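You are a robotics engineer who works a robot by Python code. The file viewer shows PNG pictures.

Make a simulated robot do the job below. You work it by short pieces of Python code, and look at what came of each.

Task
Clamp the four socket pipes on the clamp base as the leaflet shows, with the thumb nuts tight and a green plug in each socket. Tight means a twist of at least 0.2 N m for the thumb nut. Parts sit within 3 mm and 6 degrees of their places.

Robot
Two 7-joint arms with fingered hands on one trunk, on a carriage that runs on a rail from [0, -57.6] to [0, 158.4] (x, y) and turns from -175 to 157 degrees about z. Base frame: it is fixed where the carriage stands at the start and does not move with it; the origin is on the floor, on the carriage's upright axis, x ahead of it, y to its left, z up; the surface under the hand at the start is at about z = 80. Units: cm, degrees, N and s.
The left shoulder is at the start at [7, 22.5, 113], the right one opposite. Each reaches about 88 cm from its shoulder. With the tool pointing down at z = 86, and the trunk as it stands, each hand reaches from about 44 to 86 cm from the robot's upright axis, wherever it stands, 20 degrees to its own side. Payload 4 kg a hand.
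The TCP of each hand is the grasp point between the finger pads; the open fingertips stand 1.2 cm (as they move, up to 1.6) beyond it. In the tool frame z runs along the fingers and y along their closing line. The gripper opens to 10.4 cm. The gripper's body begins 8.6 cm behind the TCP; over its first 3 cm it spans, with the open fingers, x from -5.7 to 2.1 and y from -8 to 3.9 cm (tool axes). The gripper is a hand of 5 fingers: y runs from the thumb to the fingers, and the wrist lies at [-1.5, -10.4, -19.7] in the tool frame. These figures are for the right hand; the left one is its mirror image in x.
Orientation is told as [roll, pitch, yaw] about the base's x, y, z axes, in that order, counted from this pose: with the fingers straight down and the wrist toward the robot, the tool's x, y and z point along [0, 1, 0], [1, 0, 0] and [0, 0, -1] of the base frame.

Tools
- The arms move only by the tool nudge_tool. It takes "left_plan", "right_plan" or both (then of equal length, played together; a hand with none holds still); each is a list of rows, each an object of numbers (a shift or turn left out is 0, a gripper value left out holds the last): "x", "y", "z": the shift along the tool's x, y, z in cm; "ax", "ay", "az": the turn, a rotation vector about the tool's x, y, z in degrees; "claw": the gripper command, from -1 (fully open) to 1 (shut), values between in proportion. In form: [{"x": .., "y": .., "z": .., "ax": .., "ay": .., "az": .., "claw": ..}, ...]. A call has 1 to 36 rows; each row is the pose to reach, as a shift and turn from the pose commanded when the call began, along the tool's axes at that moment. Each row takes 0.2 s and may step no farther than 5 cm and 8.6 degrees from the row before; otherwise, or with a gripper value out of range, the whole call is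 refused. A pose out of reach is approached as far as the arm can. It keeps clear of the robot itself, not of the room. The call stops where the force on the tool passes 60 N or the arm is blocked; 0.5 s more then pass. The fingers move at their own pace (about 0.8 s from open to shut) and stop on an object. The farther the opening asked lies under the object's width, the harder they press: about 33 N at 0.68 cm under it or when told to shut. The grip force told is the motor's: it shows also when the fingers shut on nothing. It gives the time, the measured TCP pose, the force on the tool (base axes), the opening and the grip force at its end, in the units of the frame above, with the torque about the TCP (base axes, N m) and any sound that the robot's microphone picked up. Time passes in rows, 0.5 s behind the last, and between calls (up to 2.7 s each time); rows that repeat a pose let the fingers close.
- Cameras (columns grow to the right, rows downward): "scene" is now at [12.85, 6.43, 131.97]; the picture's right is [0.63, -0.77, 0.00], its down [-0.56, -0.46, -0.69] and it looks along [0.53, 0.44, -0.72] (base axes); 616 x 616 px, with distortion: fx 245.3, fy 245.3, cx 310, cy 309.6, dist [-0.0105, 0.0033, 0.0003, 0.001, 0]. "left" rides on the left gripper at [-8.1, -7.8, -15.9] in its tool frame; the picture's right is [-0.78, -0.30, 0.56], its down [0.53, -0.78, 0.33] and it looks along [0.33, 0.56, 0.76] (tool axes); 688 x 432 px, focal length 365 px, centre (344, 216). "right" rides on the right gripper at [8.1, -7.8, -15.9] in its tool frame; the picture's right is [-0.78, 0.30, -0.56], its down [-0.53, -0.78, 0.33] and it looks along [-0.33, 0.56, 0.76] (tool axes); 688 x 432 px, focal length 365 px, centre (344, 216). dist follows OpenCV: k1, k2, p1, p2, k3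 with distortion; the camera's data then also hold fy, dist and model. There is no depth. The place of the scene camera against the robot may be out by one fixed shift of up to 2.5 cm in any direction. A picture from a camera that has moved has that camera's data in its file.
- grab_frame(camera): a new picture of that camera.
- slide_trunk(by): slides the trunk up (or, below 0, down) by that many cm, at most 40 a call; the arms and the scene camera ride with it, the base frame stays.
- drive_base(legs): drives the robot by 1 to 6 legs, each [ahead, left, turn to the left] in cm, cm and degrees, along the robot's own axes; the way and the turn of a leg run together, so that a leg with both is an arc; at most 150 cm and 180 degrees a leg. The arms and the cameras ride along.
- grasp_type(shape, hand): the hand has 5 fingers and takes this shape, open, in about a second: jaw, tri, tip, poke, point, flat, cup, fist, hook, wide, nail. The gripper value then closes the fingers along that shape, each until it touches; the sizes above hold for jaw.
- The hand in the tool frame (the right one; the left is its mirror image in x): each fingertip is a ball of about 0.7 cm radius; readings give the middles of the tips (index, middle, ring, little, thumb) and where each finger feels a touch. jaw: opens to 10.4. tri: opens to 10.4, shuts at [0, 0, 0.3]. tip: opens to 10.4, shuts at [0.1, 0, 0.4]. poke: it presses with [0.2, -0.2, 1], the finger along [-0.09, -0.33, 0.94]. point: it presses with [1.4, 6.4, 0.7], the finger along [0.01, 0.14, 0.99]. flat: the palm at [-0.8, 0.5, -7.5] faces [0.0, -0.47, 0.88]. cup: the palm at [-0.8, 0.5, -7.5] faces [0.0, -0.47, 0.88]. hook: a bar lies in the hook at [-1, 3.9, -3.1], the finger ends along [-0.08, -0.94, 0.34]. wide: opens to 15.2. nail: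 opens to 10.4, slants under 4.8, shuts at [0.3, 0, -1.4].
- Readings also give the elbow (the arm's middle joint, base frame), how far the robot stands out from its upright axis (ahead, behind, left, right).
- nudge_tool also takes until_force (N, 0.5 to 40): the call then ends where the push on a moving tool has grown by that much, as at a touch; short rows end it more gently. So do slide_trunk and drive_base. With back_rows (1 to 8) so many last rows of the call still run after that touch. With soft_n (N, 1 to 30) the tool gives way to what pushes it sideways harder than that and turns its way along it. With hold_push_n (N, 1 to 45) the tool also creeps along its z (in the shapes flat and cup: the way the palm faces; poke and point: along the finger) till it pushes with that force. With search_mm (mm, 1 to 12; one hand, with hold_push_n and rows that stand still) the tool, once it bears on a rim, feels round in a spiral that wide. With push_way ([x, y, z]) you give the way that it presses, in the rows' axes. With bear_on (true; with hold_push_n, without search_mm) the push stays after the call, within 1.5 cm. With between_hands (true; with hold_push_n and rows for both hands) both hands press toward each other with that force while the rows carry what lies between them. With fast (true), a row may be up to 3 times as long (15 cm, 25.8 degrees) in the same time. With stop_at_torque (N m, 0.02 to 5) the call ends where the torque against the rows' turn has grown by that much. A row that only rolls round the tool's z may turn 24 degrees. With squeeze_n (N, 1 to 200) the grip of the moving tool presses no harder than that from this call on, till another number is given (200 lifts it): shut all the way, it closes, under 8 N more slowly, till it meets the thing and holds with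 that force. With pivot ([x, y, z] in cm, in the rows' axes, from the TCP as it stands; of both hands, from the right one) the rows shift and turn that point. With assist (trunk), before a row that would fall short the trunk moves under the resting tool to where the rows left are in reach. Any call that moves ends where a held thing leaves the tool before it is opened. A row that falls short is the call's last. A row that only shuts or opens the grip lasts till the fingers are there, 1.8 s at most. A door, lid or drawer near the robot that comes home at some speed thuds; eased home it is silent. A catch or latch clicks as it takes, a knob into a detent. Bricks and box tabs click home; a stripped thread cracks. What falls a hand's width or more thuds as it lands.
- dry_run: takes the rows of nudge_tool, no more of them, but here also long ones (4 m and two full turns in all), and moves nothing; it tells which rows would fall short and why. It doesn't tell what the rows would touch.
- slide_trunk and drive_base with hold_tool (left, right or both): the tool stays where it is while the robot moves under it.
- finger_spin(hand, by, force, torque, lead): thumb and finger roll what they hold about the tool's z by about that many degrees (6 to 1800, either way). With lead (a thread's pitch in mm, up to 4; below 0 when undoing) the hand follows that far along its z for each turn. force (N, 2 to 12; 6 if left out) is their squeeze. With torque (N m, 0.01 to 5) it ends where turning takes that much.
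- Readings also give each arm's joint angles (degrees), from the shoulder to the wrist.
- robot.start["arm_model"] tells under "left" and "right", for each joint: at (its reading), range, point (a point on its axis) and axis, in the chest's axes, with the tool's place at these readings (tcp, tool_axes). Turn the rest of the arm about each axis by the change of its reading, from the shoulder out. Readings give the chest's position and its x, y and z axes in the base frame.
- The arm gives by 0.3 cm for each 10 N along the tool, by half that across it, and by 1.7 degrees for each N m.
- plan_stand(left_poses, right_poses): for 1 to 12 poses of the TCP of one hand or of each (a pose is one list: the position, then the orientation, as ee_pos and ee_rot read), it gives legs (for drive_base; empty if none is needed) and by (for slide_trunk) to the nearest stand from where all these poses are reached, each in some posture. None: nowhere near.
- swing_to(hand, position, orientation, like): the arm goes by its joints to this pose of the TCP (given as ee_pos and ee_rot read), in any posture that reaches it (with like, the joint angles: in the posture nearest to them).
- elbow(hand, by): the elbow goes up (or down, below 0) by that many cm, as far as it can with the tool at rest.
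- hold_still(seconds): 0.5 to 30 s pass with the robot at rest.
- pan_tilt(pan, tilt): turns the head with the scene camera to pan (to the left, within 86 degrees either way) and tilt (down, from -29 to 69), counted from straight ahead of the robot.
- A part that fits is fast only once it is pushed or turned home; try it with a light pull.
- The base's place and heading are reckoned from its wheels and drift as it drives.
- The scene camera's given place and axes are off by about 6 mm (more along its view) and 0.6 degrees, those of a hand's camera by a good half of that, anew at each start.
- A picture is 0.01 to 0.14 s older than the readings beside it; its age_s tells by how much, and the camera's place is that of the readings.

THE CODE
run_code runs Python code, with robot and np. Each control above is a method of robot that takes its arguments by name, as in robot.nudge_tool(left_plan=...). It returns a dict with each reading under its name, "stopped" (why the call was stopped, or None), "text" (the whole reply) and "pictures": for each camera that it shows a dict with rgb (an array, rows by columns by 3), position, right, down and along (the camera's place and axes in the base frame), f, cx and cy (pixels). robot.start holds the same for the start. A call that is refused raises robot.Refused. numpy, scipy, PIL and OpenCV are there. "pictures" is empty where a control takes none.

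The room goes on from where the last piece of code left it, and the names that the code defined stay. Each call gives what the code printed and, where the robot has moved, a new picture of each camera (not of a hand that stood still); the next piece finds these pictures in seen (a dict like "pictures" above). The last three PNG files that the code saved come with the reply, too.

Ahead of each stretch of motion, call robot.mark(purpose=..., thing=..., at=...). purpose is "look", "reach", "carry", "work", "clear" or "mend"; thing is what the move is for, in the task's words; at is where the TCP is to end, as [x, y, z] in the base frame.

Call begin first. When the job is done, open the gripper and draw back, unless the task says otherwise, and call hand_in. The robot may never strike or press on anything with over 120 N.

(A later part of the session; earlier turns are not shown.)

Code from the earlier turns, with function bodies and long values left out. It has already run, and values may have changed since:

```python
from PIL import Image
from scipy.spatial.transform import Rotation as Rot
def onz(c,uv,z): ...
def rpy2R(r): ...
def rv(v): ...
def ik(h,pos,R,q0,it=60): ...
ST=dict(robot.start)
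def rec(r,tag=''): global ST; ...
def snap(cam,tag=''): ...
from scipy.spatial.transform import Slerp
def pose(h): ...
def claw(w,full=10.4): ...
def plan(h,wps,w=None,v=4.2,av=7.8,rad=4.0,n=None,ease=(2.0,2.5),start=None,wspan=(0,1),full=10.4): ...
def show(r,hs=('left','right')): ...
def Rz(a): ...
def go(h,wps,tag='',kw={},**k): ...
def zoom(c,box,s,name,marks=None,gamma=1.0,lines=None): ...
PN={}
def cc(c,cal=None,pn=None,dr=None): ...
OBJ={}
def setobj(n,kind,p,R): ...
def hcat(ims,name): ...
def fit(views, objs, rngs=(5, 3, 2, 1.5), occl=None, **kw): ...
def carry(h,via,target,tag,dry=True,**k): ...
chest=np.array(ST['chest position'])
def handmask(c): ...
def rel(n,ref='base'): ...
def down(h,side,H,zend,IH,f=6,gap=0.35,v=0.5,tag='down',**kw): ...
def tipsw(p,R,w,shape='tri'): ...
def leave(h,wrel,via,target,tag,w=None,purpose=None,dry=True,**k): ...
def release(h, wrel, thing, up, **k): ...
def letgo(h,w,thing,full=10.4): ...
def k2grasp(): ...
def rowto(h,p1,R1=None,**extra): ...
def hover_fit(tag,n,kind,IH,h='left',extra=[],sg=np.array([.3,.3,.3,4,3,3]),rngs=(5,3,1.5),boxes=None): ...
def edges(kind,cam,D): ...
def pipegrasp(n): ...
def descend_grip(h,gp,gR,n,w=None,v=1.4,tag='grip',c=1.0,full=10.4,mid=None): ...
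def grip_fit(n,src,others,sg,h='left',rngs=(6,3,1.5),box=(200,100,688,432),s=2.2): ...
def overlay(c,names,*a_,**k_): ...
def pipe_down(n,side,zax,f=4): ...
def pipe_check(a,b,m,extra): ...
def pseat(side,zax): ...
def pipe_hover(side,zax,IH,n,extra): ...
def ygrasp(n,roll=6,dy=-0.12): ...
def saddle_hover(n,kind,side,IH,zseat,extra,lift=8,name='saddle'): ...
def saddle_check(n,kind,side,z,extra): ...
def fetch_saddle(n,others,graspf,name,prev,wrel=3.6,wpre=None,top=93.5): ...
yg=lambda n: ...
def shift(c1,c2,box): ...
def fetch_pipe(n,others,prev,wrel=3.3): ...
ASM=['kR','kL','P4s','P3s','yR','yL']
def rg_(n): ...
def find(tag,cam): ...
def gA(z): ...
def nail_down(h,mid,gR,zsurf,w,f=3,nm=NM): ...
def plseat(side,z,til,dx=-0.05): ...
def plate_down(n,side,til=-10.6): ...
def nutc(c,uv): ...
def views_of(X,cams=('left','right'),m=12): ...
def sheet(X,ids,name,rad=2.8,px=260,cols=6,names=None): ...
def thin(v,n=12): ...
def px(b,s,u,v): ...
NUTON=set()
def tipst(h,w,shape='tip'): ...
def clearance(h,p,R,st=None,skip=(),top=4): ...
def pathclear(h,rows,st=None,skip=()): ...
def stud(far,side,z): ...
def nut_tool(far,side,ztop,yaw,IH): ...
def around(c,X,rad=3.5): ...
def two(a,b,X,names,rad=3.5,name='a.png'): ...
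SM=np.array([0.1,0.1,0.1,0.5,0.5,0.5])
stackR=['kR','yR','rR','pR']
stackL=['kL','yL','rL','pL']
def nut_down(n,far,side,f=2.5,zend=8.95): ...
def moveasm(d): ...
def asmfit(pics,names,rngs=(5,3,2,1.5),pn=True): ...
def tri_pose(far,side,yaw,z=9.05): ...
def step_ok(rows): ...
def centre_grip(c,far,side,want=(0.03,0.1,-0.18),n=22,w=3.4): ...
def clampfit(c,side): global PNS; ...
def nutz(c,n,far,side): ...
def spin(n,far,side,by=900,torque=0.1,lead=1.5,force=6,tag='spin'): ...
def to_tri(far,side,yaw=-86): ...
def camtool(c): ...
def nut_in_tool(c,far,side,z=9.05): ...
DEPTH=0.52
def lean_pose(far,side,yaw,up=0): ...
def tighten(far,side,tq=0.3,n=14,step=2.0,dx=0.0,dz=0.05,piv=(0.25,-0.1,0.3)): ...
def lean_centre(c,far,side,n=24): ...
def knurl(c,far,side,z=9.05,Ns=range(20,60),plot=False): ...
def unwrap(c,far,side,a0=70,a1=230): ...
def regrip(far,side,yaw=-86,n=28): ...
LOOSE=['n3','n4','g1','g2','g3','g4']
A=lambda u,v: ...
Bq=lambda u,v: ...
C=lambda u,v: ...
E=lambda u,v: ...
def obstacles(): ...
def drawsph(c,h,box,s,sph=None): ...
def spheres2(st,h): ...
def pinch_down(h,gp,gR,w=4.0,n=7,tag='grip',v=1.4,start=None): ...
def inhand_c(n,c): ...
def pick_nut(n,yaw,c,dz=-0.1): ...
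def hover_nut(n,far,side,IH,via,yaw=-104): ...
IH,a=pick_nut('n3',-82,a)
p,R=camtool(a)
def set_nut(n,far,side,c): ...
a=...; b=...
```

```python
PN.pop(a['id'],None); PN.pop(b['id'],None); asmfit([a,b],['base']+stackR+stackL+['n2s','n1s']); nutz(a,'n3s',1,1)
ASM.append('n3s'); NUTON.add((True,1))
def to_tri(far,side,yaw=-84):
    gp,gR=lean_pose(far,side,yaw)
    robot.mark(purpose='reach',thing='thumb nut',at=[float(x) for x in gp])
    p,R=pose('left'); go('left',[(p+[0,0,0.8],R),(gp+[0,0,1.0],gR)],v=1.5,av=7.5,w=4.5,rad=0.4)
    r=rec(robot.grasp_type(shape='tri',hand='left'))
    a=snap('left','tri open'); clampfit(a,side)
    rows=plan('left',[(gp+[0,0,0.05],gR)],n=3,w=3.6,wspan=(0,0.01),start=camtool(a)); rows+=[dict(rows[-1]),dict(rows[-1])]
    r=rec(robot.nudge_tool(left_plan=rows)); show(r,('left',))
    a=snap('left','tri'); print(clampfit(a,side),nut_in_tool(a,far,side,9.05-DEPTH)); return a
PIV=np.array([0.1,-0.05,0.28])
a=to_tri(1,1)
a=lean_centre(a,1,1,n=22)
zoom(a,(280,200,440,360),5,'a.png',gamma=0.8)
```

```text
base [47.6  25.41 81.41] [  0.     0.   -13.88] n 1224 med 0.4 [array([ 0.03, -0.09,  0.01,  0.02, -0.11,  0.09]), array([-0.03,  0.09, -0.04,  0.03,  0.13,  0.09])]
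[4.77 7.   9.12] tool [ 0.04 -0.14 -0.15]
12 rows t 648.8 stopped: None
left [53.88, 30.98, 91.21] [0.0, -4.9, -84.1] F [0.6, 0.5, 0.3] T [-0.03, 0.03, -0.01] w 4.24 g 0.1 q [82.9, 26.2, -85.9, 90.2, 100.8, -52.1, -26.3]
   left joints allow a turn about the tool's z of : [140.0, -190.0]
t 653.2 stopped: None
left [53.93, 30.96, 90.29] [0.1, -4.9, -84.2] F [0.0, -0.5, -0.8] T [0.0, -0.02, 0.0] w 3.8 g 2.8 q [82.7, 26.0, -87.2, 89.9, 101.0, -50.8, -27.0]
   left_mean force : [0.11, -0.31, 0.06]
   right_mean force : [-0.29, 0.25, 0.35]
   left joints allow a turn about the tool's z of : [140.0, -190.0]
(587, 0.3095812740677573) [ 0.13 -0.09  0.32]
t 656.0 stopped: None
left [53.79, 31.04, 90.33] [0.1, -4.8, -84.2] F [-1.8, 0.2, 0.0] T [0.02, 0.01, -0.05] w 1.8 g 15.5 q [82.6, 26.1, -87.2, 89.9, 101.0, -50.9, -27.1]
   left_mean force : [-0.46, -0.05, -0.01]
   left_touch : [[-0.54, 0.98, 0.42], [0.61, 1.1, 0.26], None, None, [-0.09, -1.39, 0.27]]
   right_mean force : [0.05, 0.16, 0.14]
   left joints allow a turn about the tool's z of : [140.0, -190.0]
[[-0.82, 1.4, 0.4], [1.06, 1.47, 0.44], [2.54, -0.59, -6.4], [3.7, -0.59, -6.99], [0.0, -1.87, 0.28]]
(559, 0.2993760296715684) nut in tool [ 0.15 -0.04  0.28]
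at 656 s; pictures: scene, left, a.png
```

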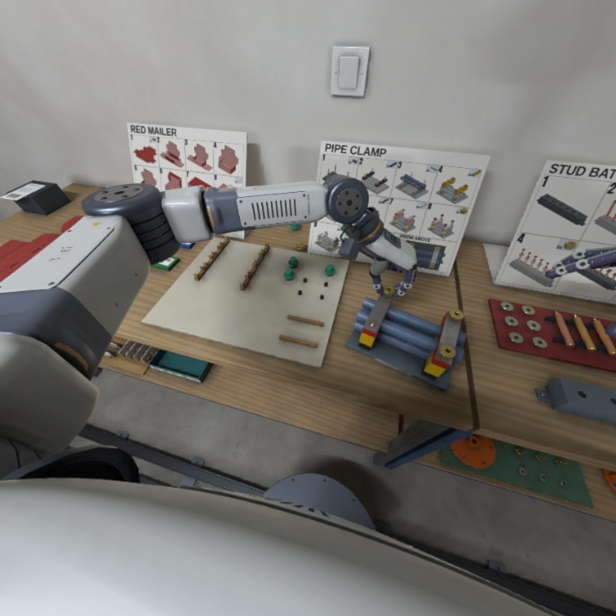

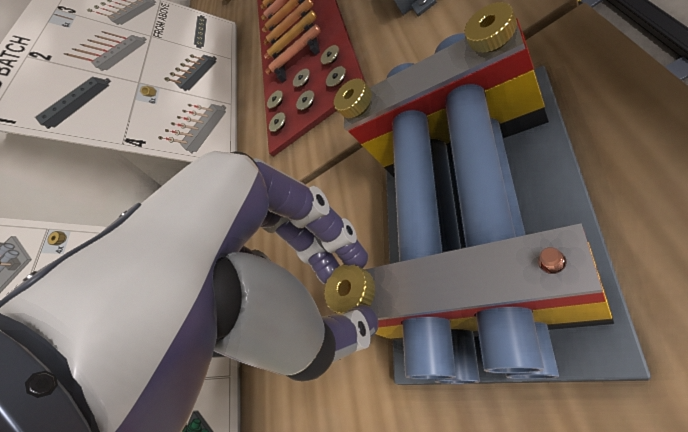

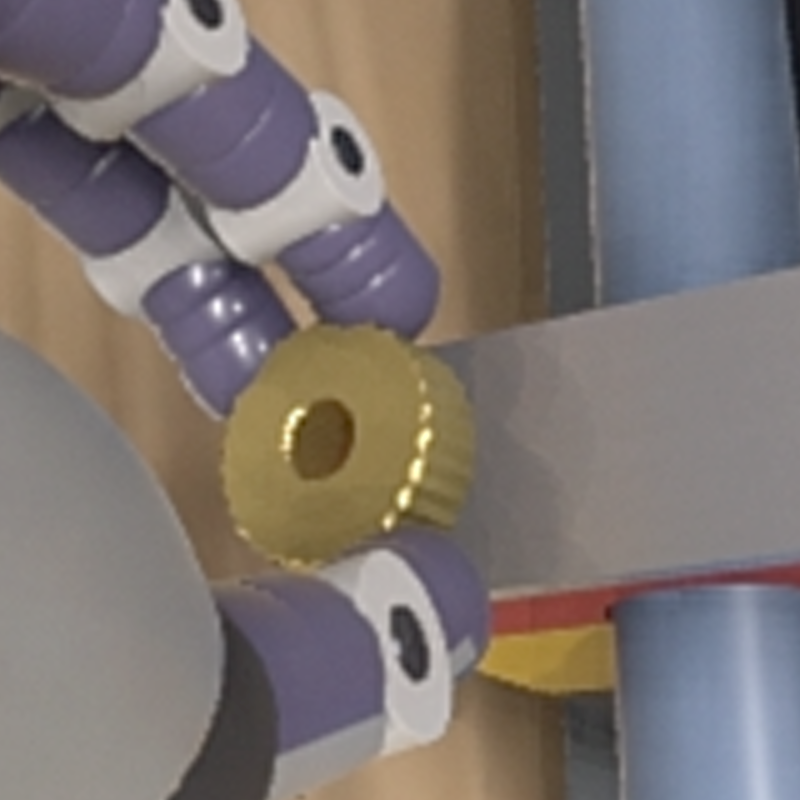

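```python
def stage(far,side,deg=7.0,dx=0.0,dz=0.015,piv=(0.12,-0.04,0.3),n=2):
    p,R=pose('left'); ax=R.T@[0,0,-1.]; rows=[]; piv=np.array(piv)
    for k in range(1,n+1):
        Rk=rv(ax*deg*k/n); d=piv-Rk@piv+Rk@[dx*k/n,0,0]+ax*dz
        rows.append(dict(zip(['x','y','z','ax','ay','az'],[float(v) for v in np.r_[d,ax*deg*k/n]])))
    r=rec(robot.nudge_tool(left_plan=rows)); a=snap('left','stage'); clampfit(a,side); nt=nut_in_tool(a,far,side,9.05-DEPTH)
    p,R=camtool(a); F=np.array(r['left_wrist_force']); tq=r['left_ft_torque'][2]-np.cross((stud(far,side,9)-p)/100,F)[2]; t=np.array(r['left_fingertips'])
    print('t',r['clock'],'yaw',r['left_ee_rot'][2],'twist %.3f'%tq,'F',np.round(R.T@F,1),'g',r['left_grip_force'],'nut',nt,'tips',t[0],t[1],t[4],r['stopped']); return a,tq,nt,t
robot.mark(purpose='work',thing='thumb nut',at=[53.8,31.0,90.3])
pics=[a]
for k in range(4):
    c,tq,nt,t=stage(1,1); pics.append(c)
    if tq>0.28 or t[4][0]-nt[0]>0.15 or t[4][0]-nt[0]<-0.65: break
Image.fromarray(np.vstack([unwrap(c,1,1) for c in pics])).save('b.png')
```

```text
t 656.9 yaw -90.8 twist 0.109 F [-0.  -0.8 -0.7] g 22.4 nut [ 0.1  -0.03  0.31] tips [-0.74  1.48  0.42] [1.06 1.47 0.44] [-0.09 -1.83  0.28] None
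t 657.7 yaw -97.7 twist 0.131 F [2.  0.8 0.4] g 21.4 nut [ 0.07 -0.04  0.31] tips [-0.85  1.48  0.38] [0.99 1.45 0.39] [-0.22 -1.74  0.32] None
t 658.6 yaw -105.1 twist 0.199 F [ 1.  -1.6 -0.2] g 22.1 nut [ 0.07 -0.05  0.32] tips [-0.85  1.48  0.38] [1.02 1.4  0.31] [-0.22 -1.74  0.32] None
t 659.4 yaw -111.7 twist 0.180 F [ 0.2  0.2 -0.5] g 22.0 nut [ 0.08 -0.07  0.32] tips [-0.91  1.39  0.36] [0.96 1.35 0.48] [-0.07 -1.79  0.33] None
at 659 s; pictures: scene, left, b.png
```

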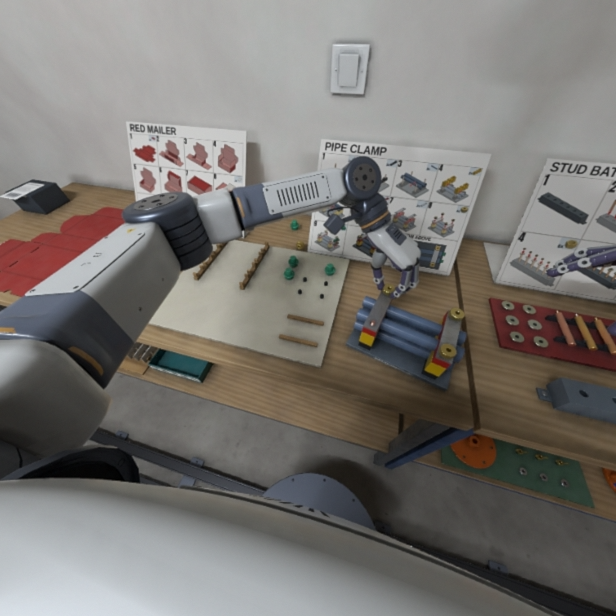

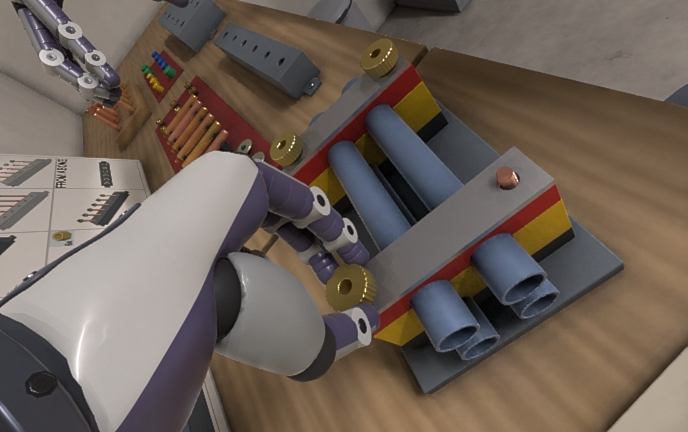

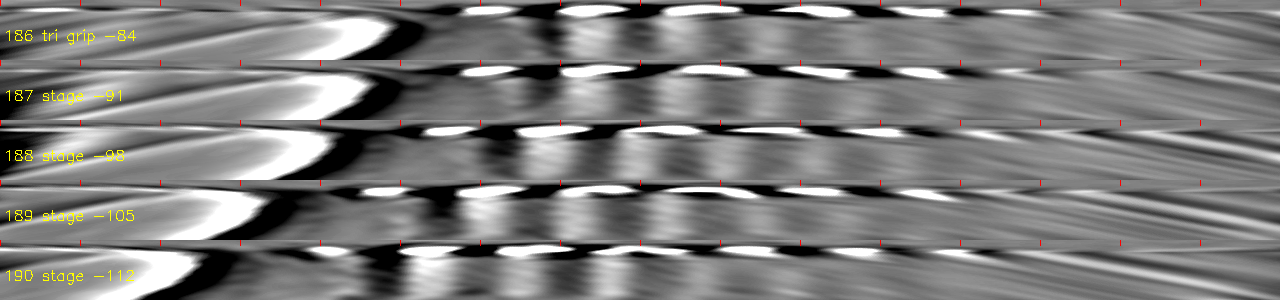

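```python
for k in range(4):
    c,tq,nt,t=stage(1,1,dx=-0.02); pics.append(c)
    if tq>0.29 or t[4][0]-nt[0]>0.0 or t[4][0]-nt[0]<-0.65: break
Image.fromarray(np.vstack([unwrap(c,1,1,a0=60,a1=220) for c in pics[3:]])).save('b.png')
```

```text
t 660.3 yaw -118.6 twist 0.239 F [-0.2 -0.5  0.2] g 22.1 nut [ 0.12 -0.06  0.32] tips [-0.91  1.39  0.36] [1.06 1.53 0.43] [ 0.01 -1.8   0.26] None
t 660.9 yaw -125.4 twist 0.280 F [-0.4  0.1 -0.5] g 22.0 nut [ 0.11 -0.07  0.3 ] tips [-0.91  1.39  0.36] [1.06 1.53 0.43] [ 0.01 -1.8   0.26] None
t 661.7 yaw -132.5 twist 0.289 F [-0.7 -0.4  0.4] g 22.1 nut [ 0.1  -0.07  0.3 ] tips [-0.91  1.39  0.36] [1.06 1.53 0.43] [ 0.01 -1.8   0.26] None
t 662.4 yaw -139.7 twist 0.222 F [-2.9  1.2  0.5] g 22.0 nut [ 0.3  -0.09  0.3 ] tips [-0.89  1.4   0.32] [0.87 1.52 0.37] [ 0.01 -1.8   0.26] None
at 662 s; pictures: scene, left, b.png
```

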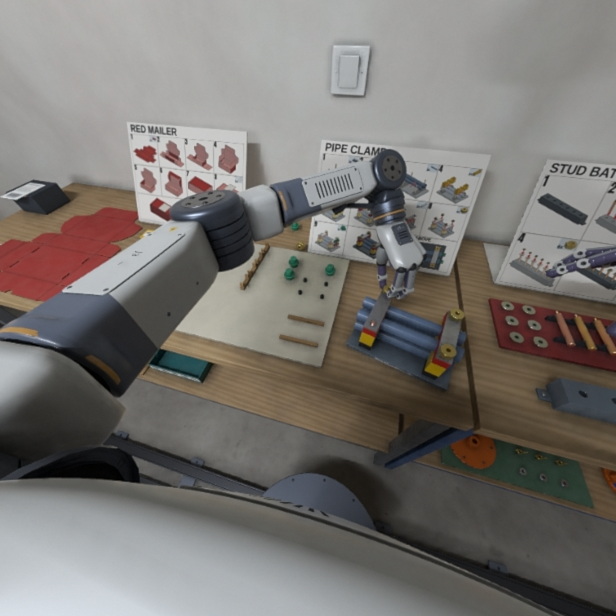

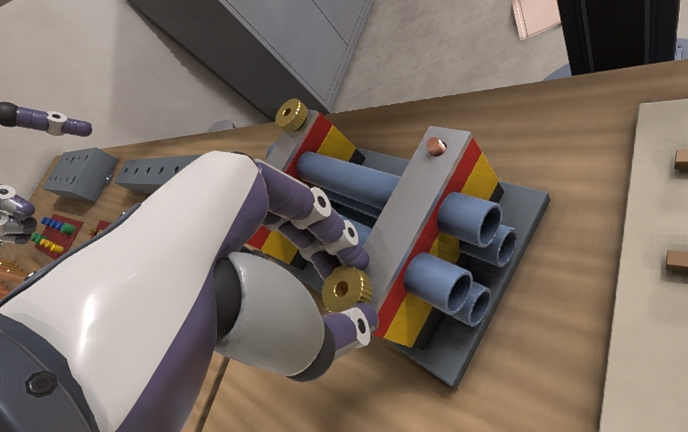

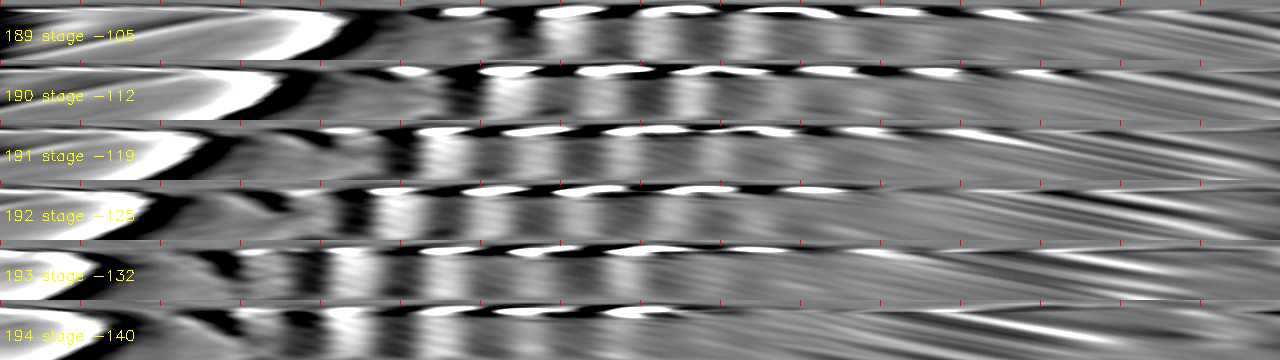

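```python
letgo('left',4.2,'thumb nut')
o=OBJ['n4']; ax4=o['R'][:,2].copy(); ax4[2]=0; ax4/=np.linalg.norm(ax4); mid4=o['p']-0.67*ax4; mid4[2]=81.5; print(mid4,ax4)
for yaw in(-8,-4):
  for lean in(0,8,15):
    R=rpy2R([0,0,yaw])@rv([0,-lean,0]); gp=mid4+[0,0,0.58]-R@[0,-0.05,0.33]
    print(yaw,lean,R[:,2],clearance('left',gp,R,tipst('left',2.6),skip=('n4','table'),top=3),np.round(ik('left',gp-chest,R,[70,30,-80,70,60,-50,20])[0]))
```

```text
t 663.9 stopped: None
left [53.89, 31.22, 90.11] [-0.3, -5.5, -140.0] F [-0.1, -0.3, 0.2] T [0.0, 0.02, -0.02] w 4.33 g 0.1 q [81.6, 6.1, -81.3, 53.0, 121.0, -93.8, -92.0]
   left_mean force : [-0.74, 0.65, 0.27]
   right_mean force : [-0.01, -0.29, 0.18]
   left joints allow a turn about the tool's z of : [70.0, -260.0]
[74.78 57.99 81.5 ] [ 0.99 -0.14  0.  ]
-8 0 [ 0.  0. -1.] [(0.18, 'leaflet', [-0.8, 3.4, -5.8]), (0.26, 'mat', [-0.0, -2.0, 0.3]), (3.79, 'g2k', [-0.3, -3.5, -4.3])] [ 68.  31. -67.  61.  55. -55.  23.]
-8 8 [-0.02 -0.14 -0.99] [(0.27, 'mat', [-0.0, -2.0, 0.3]), (1.03, 'leaflet', [-0.8, 3.4, -5.8]), (3.91, 'g2k', [-0.3, -3.5, -4.3])] [ 67.  32. -64.  58.  64. -53.  18.]
-8 15 [-0.04 -0.26 -0.97] [(0.28, 'mat', [-0.0, -2.0, 0.3]), (1.78, 'leaflet', [-0.8, 3.4, -5.8]), (3.95, 'g2', [0.0, -2.8, -2.0])] [ 65.  32. -60.  55.  71. -51.  12.]
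-4 0 [ 0.  0. -1.] [(0.26, 'mat', [-0.0, -2.0, 0.3]), (0.4, 'leaflet', [-1.0, 3.0, -7.3]), (3.78, 'g2k', [-0.3, -3.5, -4.3])] [ 68.  30. -68.  62.  52. -57.  29.]
-4 8 [-0.01 -0.14 -0.99] [(0.27, 'mat', [-0.0, -2.0, 0.3]), (1.27, 'leaflet', [-0.8, 3.4, -5.8]), (3.84, 'g2k', [-0.3, -3.5, -4.3])] [ 67.  32. -65.  60.  60. -53.  25.]
-4 15 [-0.02 -0.26 -0.97] [(0.27, 'mat', [-0.0, -2.0, 0.3]), (2.02, 'leaflet', [-0.8, 3.4, -5.8]), (3.88, 'g2', [0.0, -2.8, -2.0])] [ 65.  32. -62.  58.  67. -51.  20.]
at 664 s; pictures: scene, left
```

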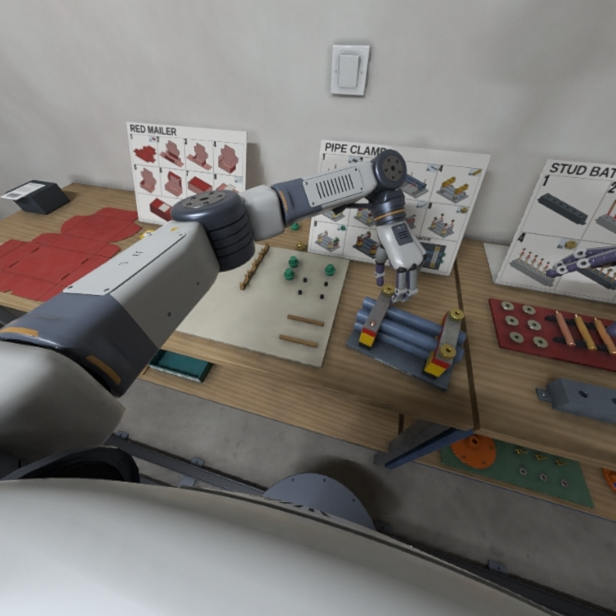

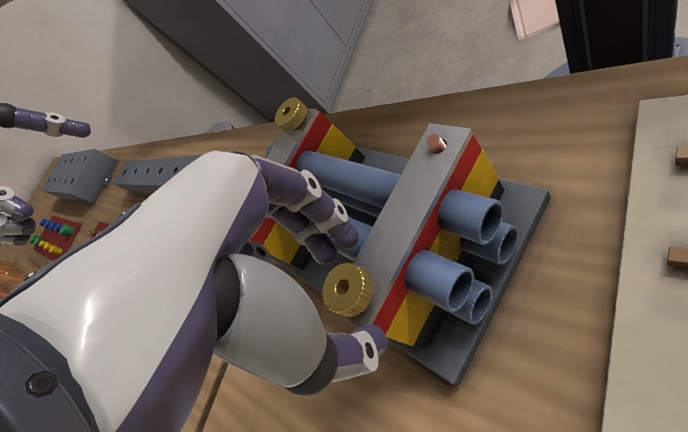

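```python
R4=rpy2R([0,0,-7])@rv([0,-12,0]); gp4=mid4+[0,0,0.6]-R4@[0,-0.05,0.33]; hv=gp4+[-0.3,1.8,6.0]
p0,R0_=pose('left')
wps=[(p0+[0.2,0.5,4.5],R0_),([65,52,94],[-6,0,-60]),(hv+[-1,0,2],R4),(hv,R4)]
rows=plan('left',wps); print(len(rows),pathclear('left',rows[2:])); t=robot.dry_run(left_plan=rows+[rowto('left',gp4,R4)])['text']; print(t[:100]); assert t.startswith('every')
print(clearance('left',hv,R4,tipst('left',10.4)))
assert pathclear('left',rows[2:])[0][0]>1.2
robot.mark(purpose='reach',thing='thumb nut',at=[float(x) for x in gp4])
r=rec(robot.nudge_tool(left_plan=rows),'to n4'); show(r,('left',))
r=rec(robot.grasp_type(shape='tip',hand='left'))
a=snap('left','pre n4'); old=dict(OBJ['n4'])
print(fit([(a,['n4'])],{'n4':np.array([0.3,0.3,0.03,1,1,4])},rngs=(5,4,3,2,1.5))[1:], OBJ['n4']['p'],OBJ['n4']['p']-old['p'],OBJ['n4']['R'][:,2])
overlay(a,['n4','g4','g2'],(200,60,688,432),2.6)
```

```text
21 [(2.58, 'leaflet', 18, [-0.7, 3.9, -0.7]), (3.03, 'nut', 0, [0.9, 2.8, 0.4]), (4.38, 'stack1', 0, [0.9, 2.8, 0.4]), (4.82, 'n4', 18, [0.9, 2.8, 0.4])]
every row is in reach
left fingertips at the last pose, as now bent (base frame): [[77.6, 56.8, 82.4
[(2.88, 'leaflet', [-0.6, 6.6, -2.6]), (4.07, 'g2k', [-0.0, -6.0, 0.3]), (4.87, 'g2', [-0.0, -6.0, 0.3]), (6.22, 'g4k', [-0.1, 5.9, 0.4])]
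t 668.6 stopped: None
left [74.44, 59.87, 88.7] [-11.9, 0.0, -7.2] F [-0.3, -0.5, 0.2] T [0.01, 0.02, -0.01] w 4.33 g 0.0 q [86.6, 38.2, -94.0, 61.4, 89.9, -44.7, 20.3]
   left joints allow a turn about the tool's z of : [50.0, -90.0]
(70, 0.32950785447884945) [75.34 58.06 81.42] [-0.11  0.16  0.  ] [ 0.99 -0.14  0.02]
at 670 s; pictures: scene, left, a.png
```

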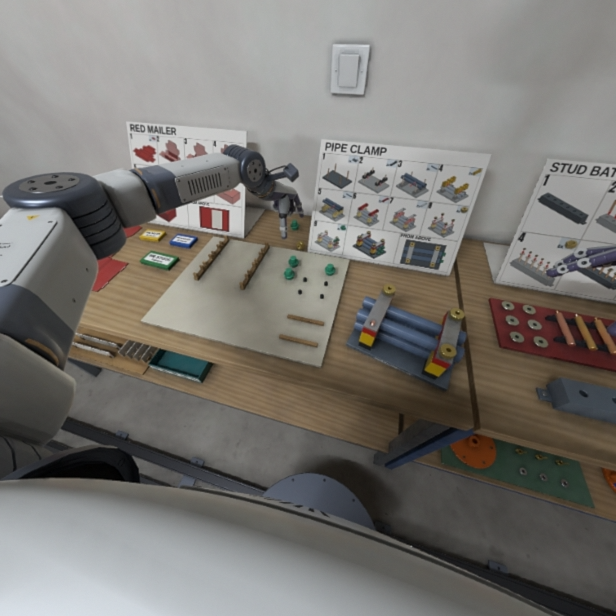

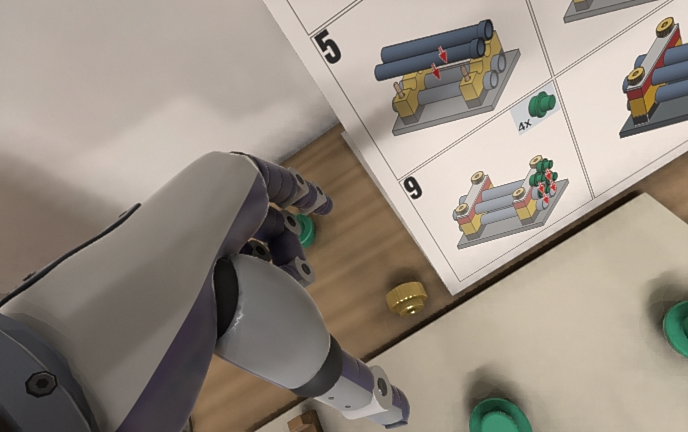

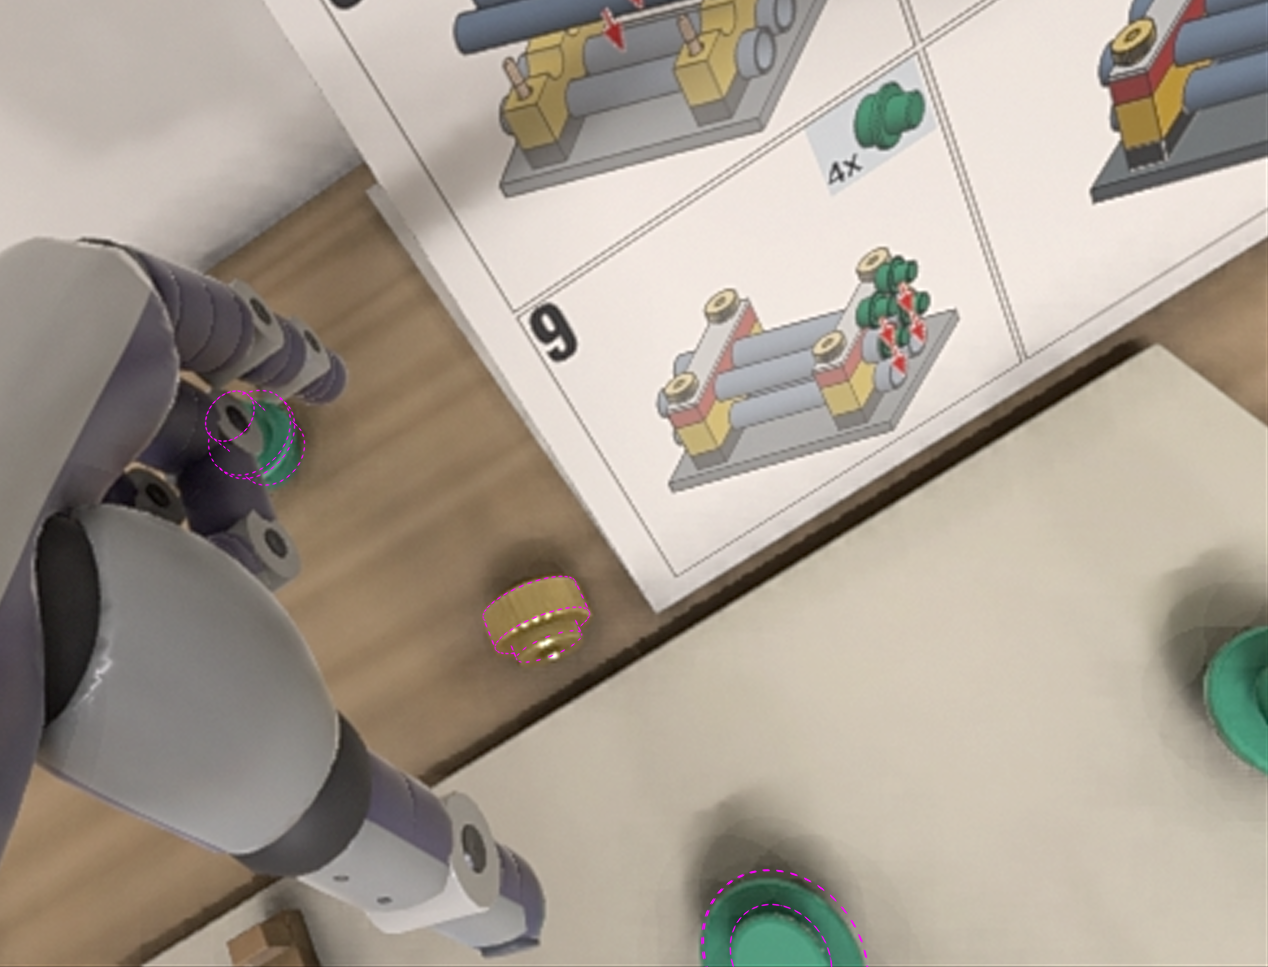

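```python
o=OBJ['n4']; mid4=o['p']-0.67*ax4; mid4[2]=81.5; gp4=mid4+[0,0,0.55]-R4@[0,-0.06,0.33]
rows=plan('left',[(gp4,R4)],v=1.6,av=5,ease=(3,2.5),w=2.7,wspan=(0,0.01),start=camtool(a)); print(pathclear('left',rows,tipst('left',2.7),skip=('n4','table')))
last={k:v_ for k,v_ in rows[-1].items() if k!='claw'}; rows+=[dict(last),{**last,'claw':1.0}]
r=rec(robot.nudge_tool(left_plan=rows,squeeze_n=6)); show(r,('left',)); print(ST['left_fingertips'])
a=snap('left','grip n4'); OBJ['n4g']=dict(OBJ['n4'])
print(fit([(a,['n4g'])],{'n4g':np.array([0.3,0.3,0.05,1,4,5])},rngs=(5,4,3,2,1.5))[1:], OBJ['n4g']['p']-OBJ['n4']['p'],OBJ['n4g']['R'][:,2])
IH=inhand_c('n4g',a); print(IH[0],IH[1][:,2])
overlay(a,['n4g'],(280,200,440,360),5)
```

```text
[(0.25, 'mat', 6, [-0.0, -2.1, 0.3]), (1.66, 'leaflet', 6, [-0.8, 3.4, -5.8]), (3.86, 'g2', 6, [0.0, -2.9, -2.0]), (3.94, 'g2k', 6, [-0.3, -3.5, -4.3])]
t 674.6 stopped: None
left [74.97, 58.32, 82.35] [-11.8, 0.0, -7.2] F [-0.4, 0.1, 0.4] T [-0.02, 0.04, 0.02] w 1.36 g 5.4 q [81.5, 34.3, -96.2, 57.0, 89.5, -38.3, 20.0]
   left_mean force : [-0.15, -0.14, 0.05]
   left_touch : [[-0.1, 0.58, 0.34], None, None, None, [0.0, -0.87, 0.31]]
   right_mean force : [-0.19, 0.11, 0.04]
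   left joints allow a turn about the tool's z of : [40.0, -80.0]
[[-0.11, 1.09, 0.32], [0.87, -0.4, -4.9], [2.52, -0.61, -5.83], [3.59, -0.79, -6.35], [0.01, -1.55, 0.36]]
(44, 0.4264598317809244) [ 0.06 -0.1   0.  ] [ 0.99 -0.1   0.04]
[0.05 0.61 0.99] [ 0.02  1.   -0.05]
at 675 s; pictures: scene, left, a.png
```

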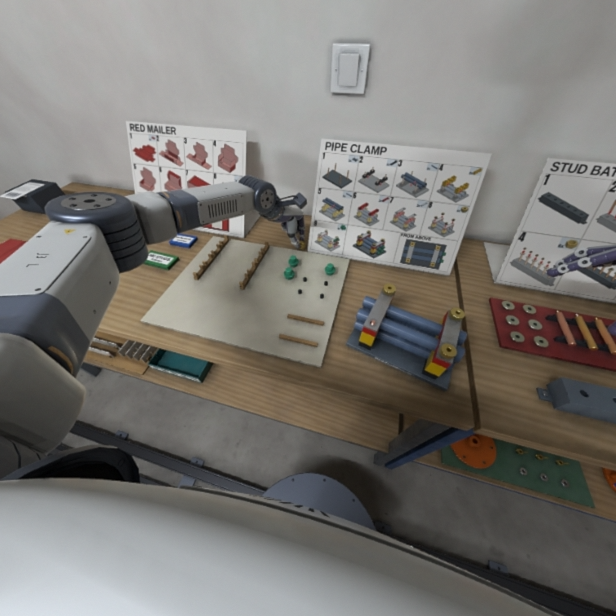

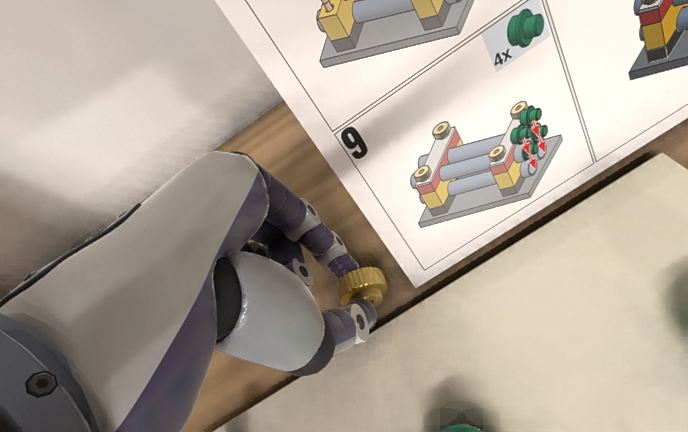

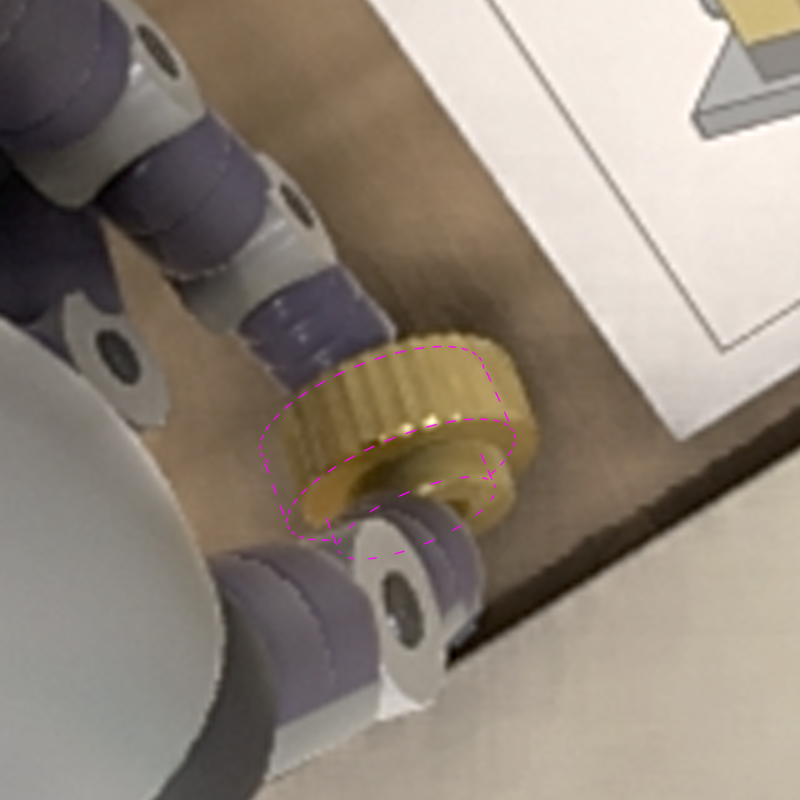

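```python
p,R=camtool(a); OBJ['n4g']['p']=p+R@(IH[0]+[-0.3,0,0]); fit([(a,['n4g'])],{'n4g':np.array([0.3,0.3,0.05,1,4,5])},rngs=(4,3,2,1.5)); IH=inhand_c('n4g',a); print(IH[0],IH[1][:,2])
overlay(a,['n4g'],(280,200,440,360),4,name='b.png')
LOOSE.remove('n4')
RT=rpy2R([0,0,-80])@rv([-25,0,0])
def lowest(p,R,IH):
    c=p+R@IH[0]; ax=R@IH[1][:,2]; dn=np.array([0,0,-1.]); d=dn-ax*(dn@ax); d/=np.linalg.norm(d); return c-0.89*ax+1.335*d
pt=np.array([64,34,80.2])-lowest(np.zeros(3),RT,IH); print(pt, np.degrees(np.arcsin((RT@IH[1][:,2])[2])))
p0,R0_=pose('left')
wps=[(p0+[-0.5,1.0,5.5],R0_),([68,48,90],[-14,-5,-40]),(pt+[0.2,1.5,3.5],RT),(pt+[0,0,0.6],RT)]
rows=plan('left',wps,v=3.6); pc=pathclear('left',rows[1:],skip=('table',)); print(len(rows),pc); assert pc[0][0]>1.2
robot.mark(purpose='carry',thing='thumb nut',at=[float(x) for x in pt])
carry('left',wps[:-1],wps[-1],'tip n4',v=3.6)
a=snap('left','tip n4'); b=snap('right','tip n4'); p,R=camtool(a); setobj('n4h','nut',p+R@IH[0],R@IH[1])
fit([(a,['n4h'])],{'n4h':np.array([0.2,0.2,0.1,3,3,3])},rngs=(4,3,2,1.5)); IH=inhand_c('n4h',a); print(IH[0],IH[1][:,2],'lowest',lowest(p,R,IH))
two(a,b,OBJ['n4h']['p'],['n4h'],rad=4)
```

```text
[-0.28  0.56  0.99] [-0.05  1.   -0.02]
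[64.14 34.75 82.44] 25.97840716634087
15 [(1.4, 'leaflet', 1, [-0.6, 3.6, -2.7]), (2.75, 'g3k', 7, [0.0, -1.6, 0.4]), (3.78, 'g3', 8, [0.0, -1.6, 0.4]), (3.8, 'mat', 13, [-0.1, -2.8, -3.2])]
15 rows t 678.0 stopped: None
left [64.2, 34.43, 83.11] [0.1, -25.0, -79.7] F [0.4, 0.3, -0.4] T [0.02, -0.02, 0.02] w 1.26 g 6.4 q [63.4, 23.6, -69.9, 63.5, 119.3, -48.1, -67.4]
   left_touch : [[-0.13, 0.63, 0.31], None, None, None, [0.04, -0.88, 0.26]]
   left joints allow a turn about the tool's z of : [50.0, -20.0]
[-0.3   0.49  0.91] [-0.04  1.    0.04] lowest [64.1  33.78 80.78]
at 678 s; pictures: scene, left, b.png, a.png
```

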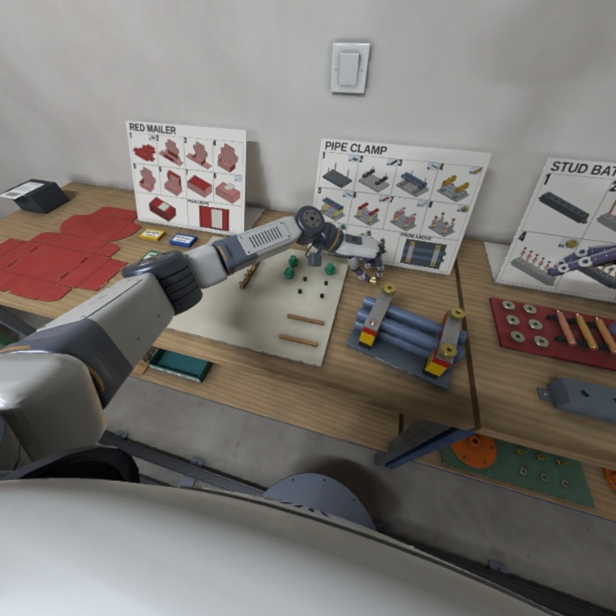

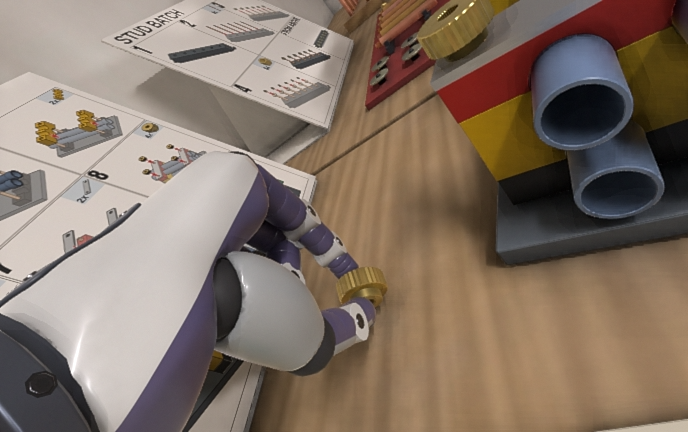

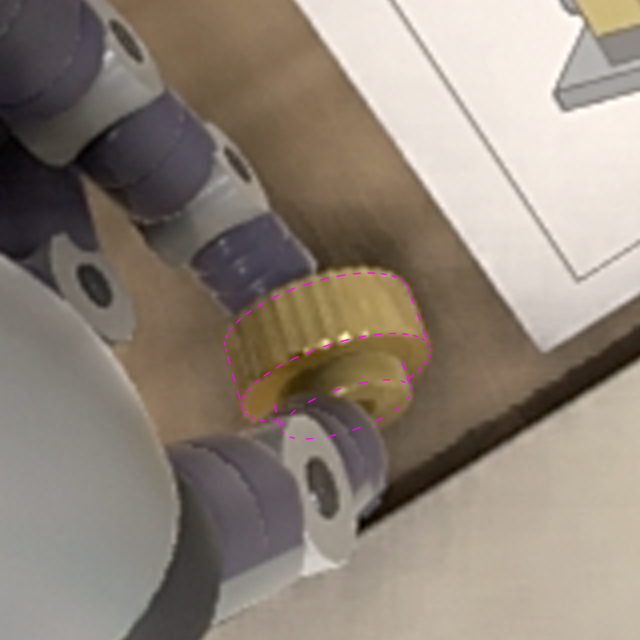

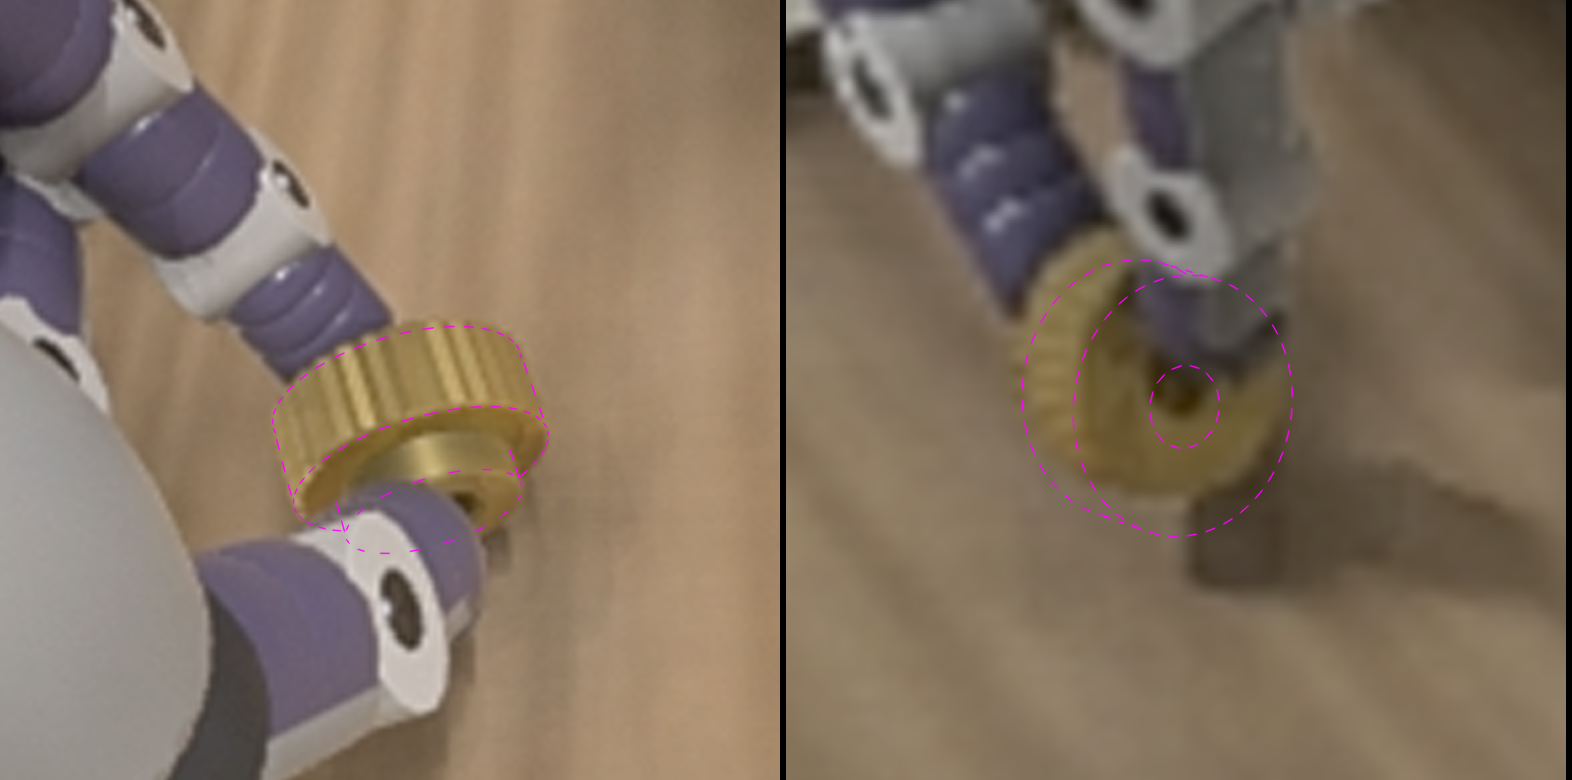

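```python
p,R=pose('left'); r=rec(robot.nudge_tool(left_plan=[rowto('left',p+[0,0,-0.15*k]) for k in range(1,9)],until_force=1.8)); show(r,('left',))
a=snap('left','rim n4'); p,R=camtool(a); low=lowest(p,R,IH); print('lowest',low)
assert r['stopped'] and low[2]<80.5
hd=-(R@IH[1][:,2]); hd[2]=0; hd/=np.linalg.norm(hd); land=low+hd*1.53; land[2]=81.56
p,R=pose('left'); robot.mark(purpose='clear',thing='thumb nut',at=[float(x) for x in land+[0,0,3.2]])
rows=[rowto('left',p+hd*s+[0,0,z],claw=claw(w)) for s,z,w in[(0.1,0.25,2.2),(0.3,0.6,3.2),(0.5,1.05,4.3),(0.7,1.6,5.2)]]
Rf=rpy2R([0,0,-92]); sl=Slerp([0,1],Rot.from_matrix([R,Rf])); p1=p+hd*0.7+[0,0,1.6]; p2=land+[0,0,3.2]
for f in(0.2,0.45,0.7,0.9,1.0): rows.append(rowto('left',p1+(p2-p1)*f,sl(f).as_matrix()))
print(step_ok(rows))
r=rec(robot.nudge_tool(left_plan=rows)); show(r,('left',))
a=snap('left','pre n4u'); b=snap('right','pre n4u'); setobj('n4','nut',land,np.eye(3))
two(a,b,land,['n4'],rad=5)
```

```text
t 680.0 stopped: stopped in row 8 (left hand): the force on the tool changed by as much as was asked; the commanded pose now lies on the row's line, as far along as the tool got
left [64.19, 34.57, 82.31] [0.1, -25.1, -79.7] F [0.0, -0.7, 1.0] T [-0.01, -0.02, -0.01] w 1.27 g 6.2 q [62.5, 23.3, -69.4, 62.8, 119.2, -48.1, -68.4]
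   left_touch : [[-0.08, 0.64, 0.44], None, None, None, [0.0, -0.92, 0.34]]
   left joints allow a turn about the tool's z of : [50.0, -20.0]
   stopped in row 8 (left hand) : the force on the tool changed by as much as was asked; the commanded pose now lies on the row's line, as far along as the tool got
lowest [63.92 33.94 80.19]
[(0.27, 0.0), (0.4, 0.0), (0.49, 0.0), (0.59, 0.0), (0.19, 5.6), (0.24, 7.0), (0.24, 7.0), (0.19, 5.6), (0.1, 2.8)]
t 682.9 stopped: None
left [63.75, 35.32, 84.83] [0.3, -0.2, -91.9] F [-0.4, 0.4, 0.2] T [0.01, 0.0, -0.01] w 5.11 g 0.1 q [78.3, 14.8, -82.6, 54.9, 109.9, -65.8, -60.3]
   left joints allow a turn about the tool's z of : [30.0, -180.0]
at 683 s; pictures: scene, left, a.png
```

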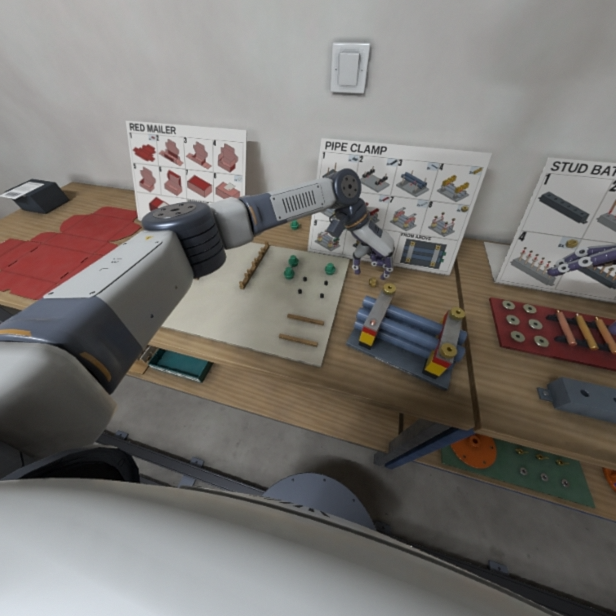

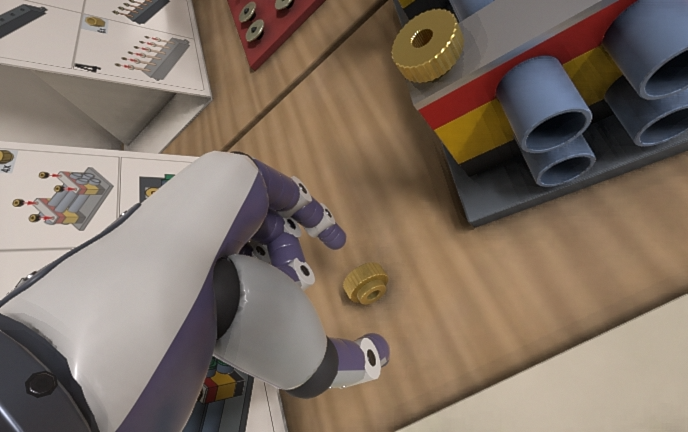

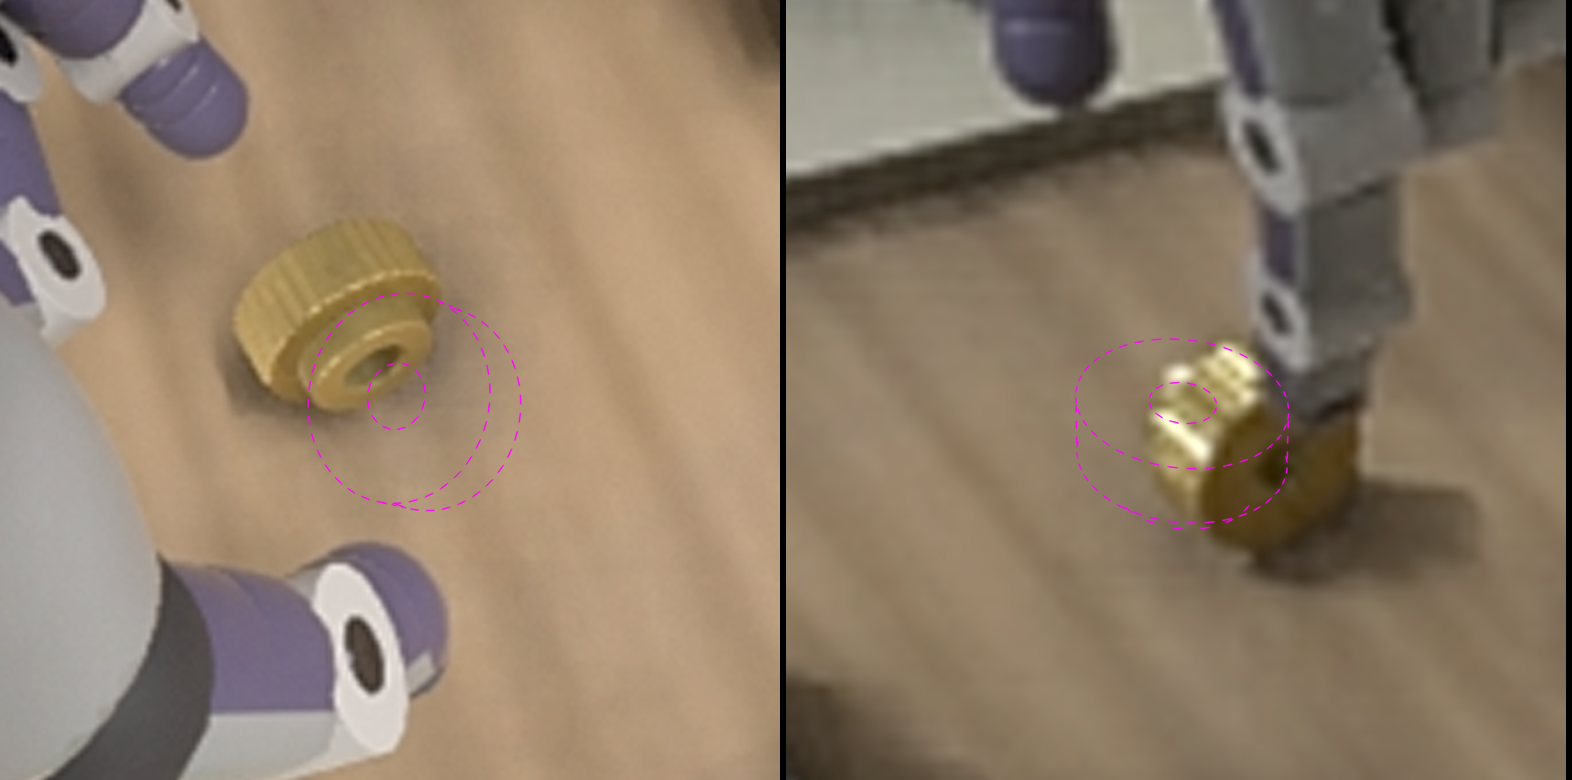

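```python
Ru=Rz(-85)@rv([0,90,0]); Xh=onz(cc(a),np.array([369.5,291.5]),81.52); print(Xh)
setobj('n4','nut',Xh+Ru[:,2]*1.34,Ru)
print(fit([(a,['n4'])],{'n4':np.array([0.4,0.4,0.03,1,1,10])},rngs=(6,5,4,3,2,1.5))[1:],OBJ['n4']['p'],OBJ['n4']['R'][:,2],ST['left_fingertips'])
two(a,b,OBJ['n4']['p'],['n4'],rad=4)
```

```text
[64.   34.66 81.52]
(73, 0.4988904374520148) [64.08 33.57 81.52] [ 0.13 -0.99  0.01] [[-0.04, 3.29, 0.4], [0.88, -0.48, -4.62], [2.5, -0.73, -5.53], [3.72, -0.83, -6.24], [0.04, -3.39, 0.27]]
at 683 s; pictures: a.png
```

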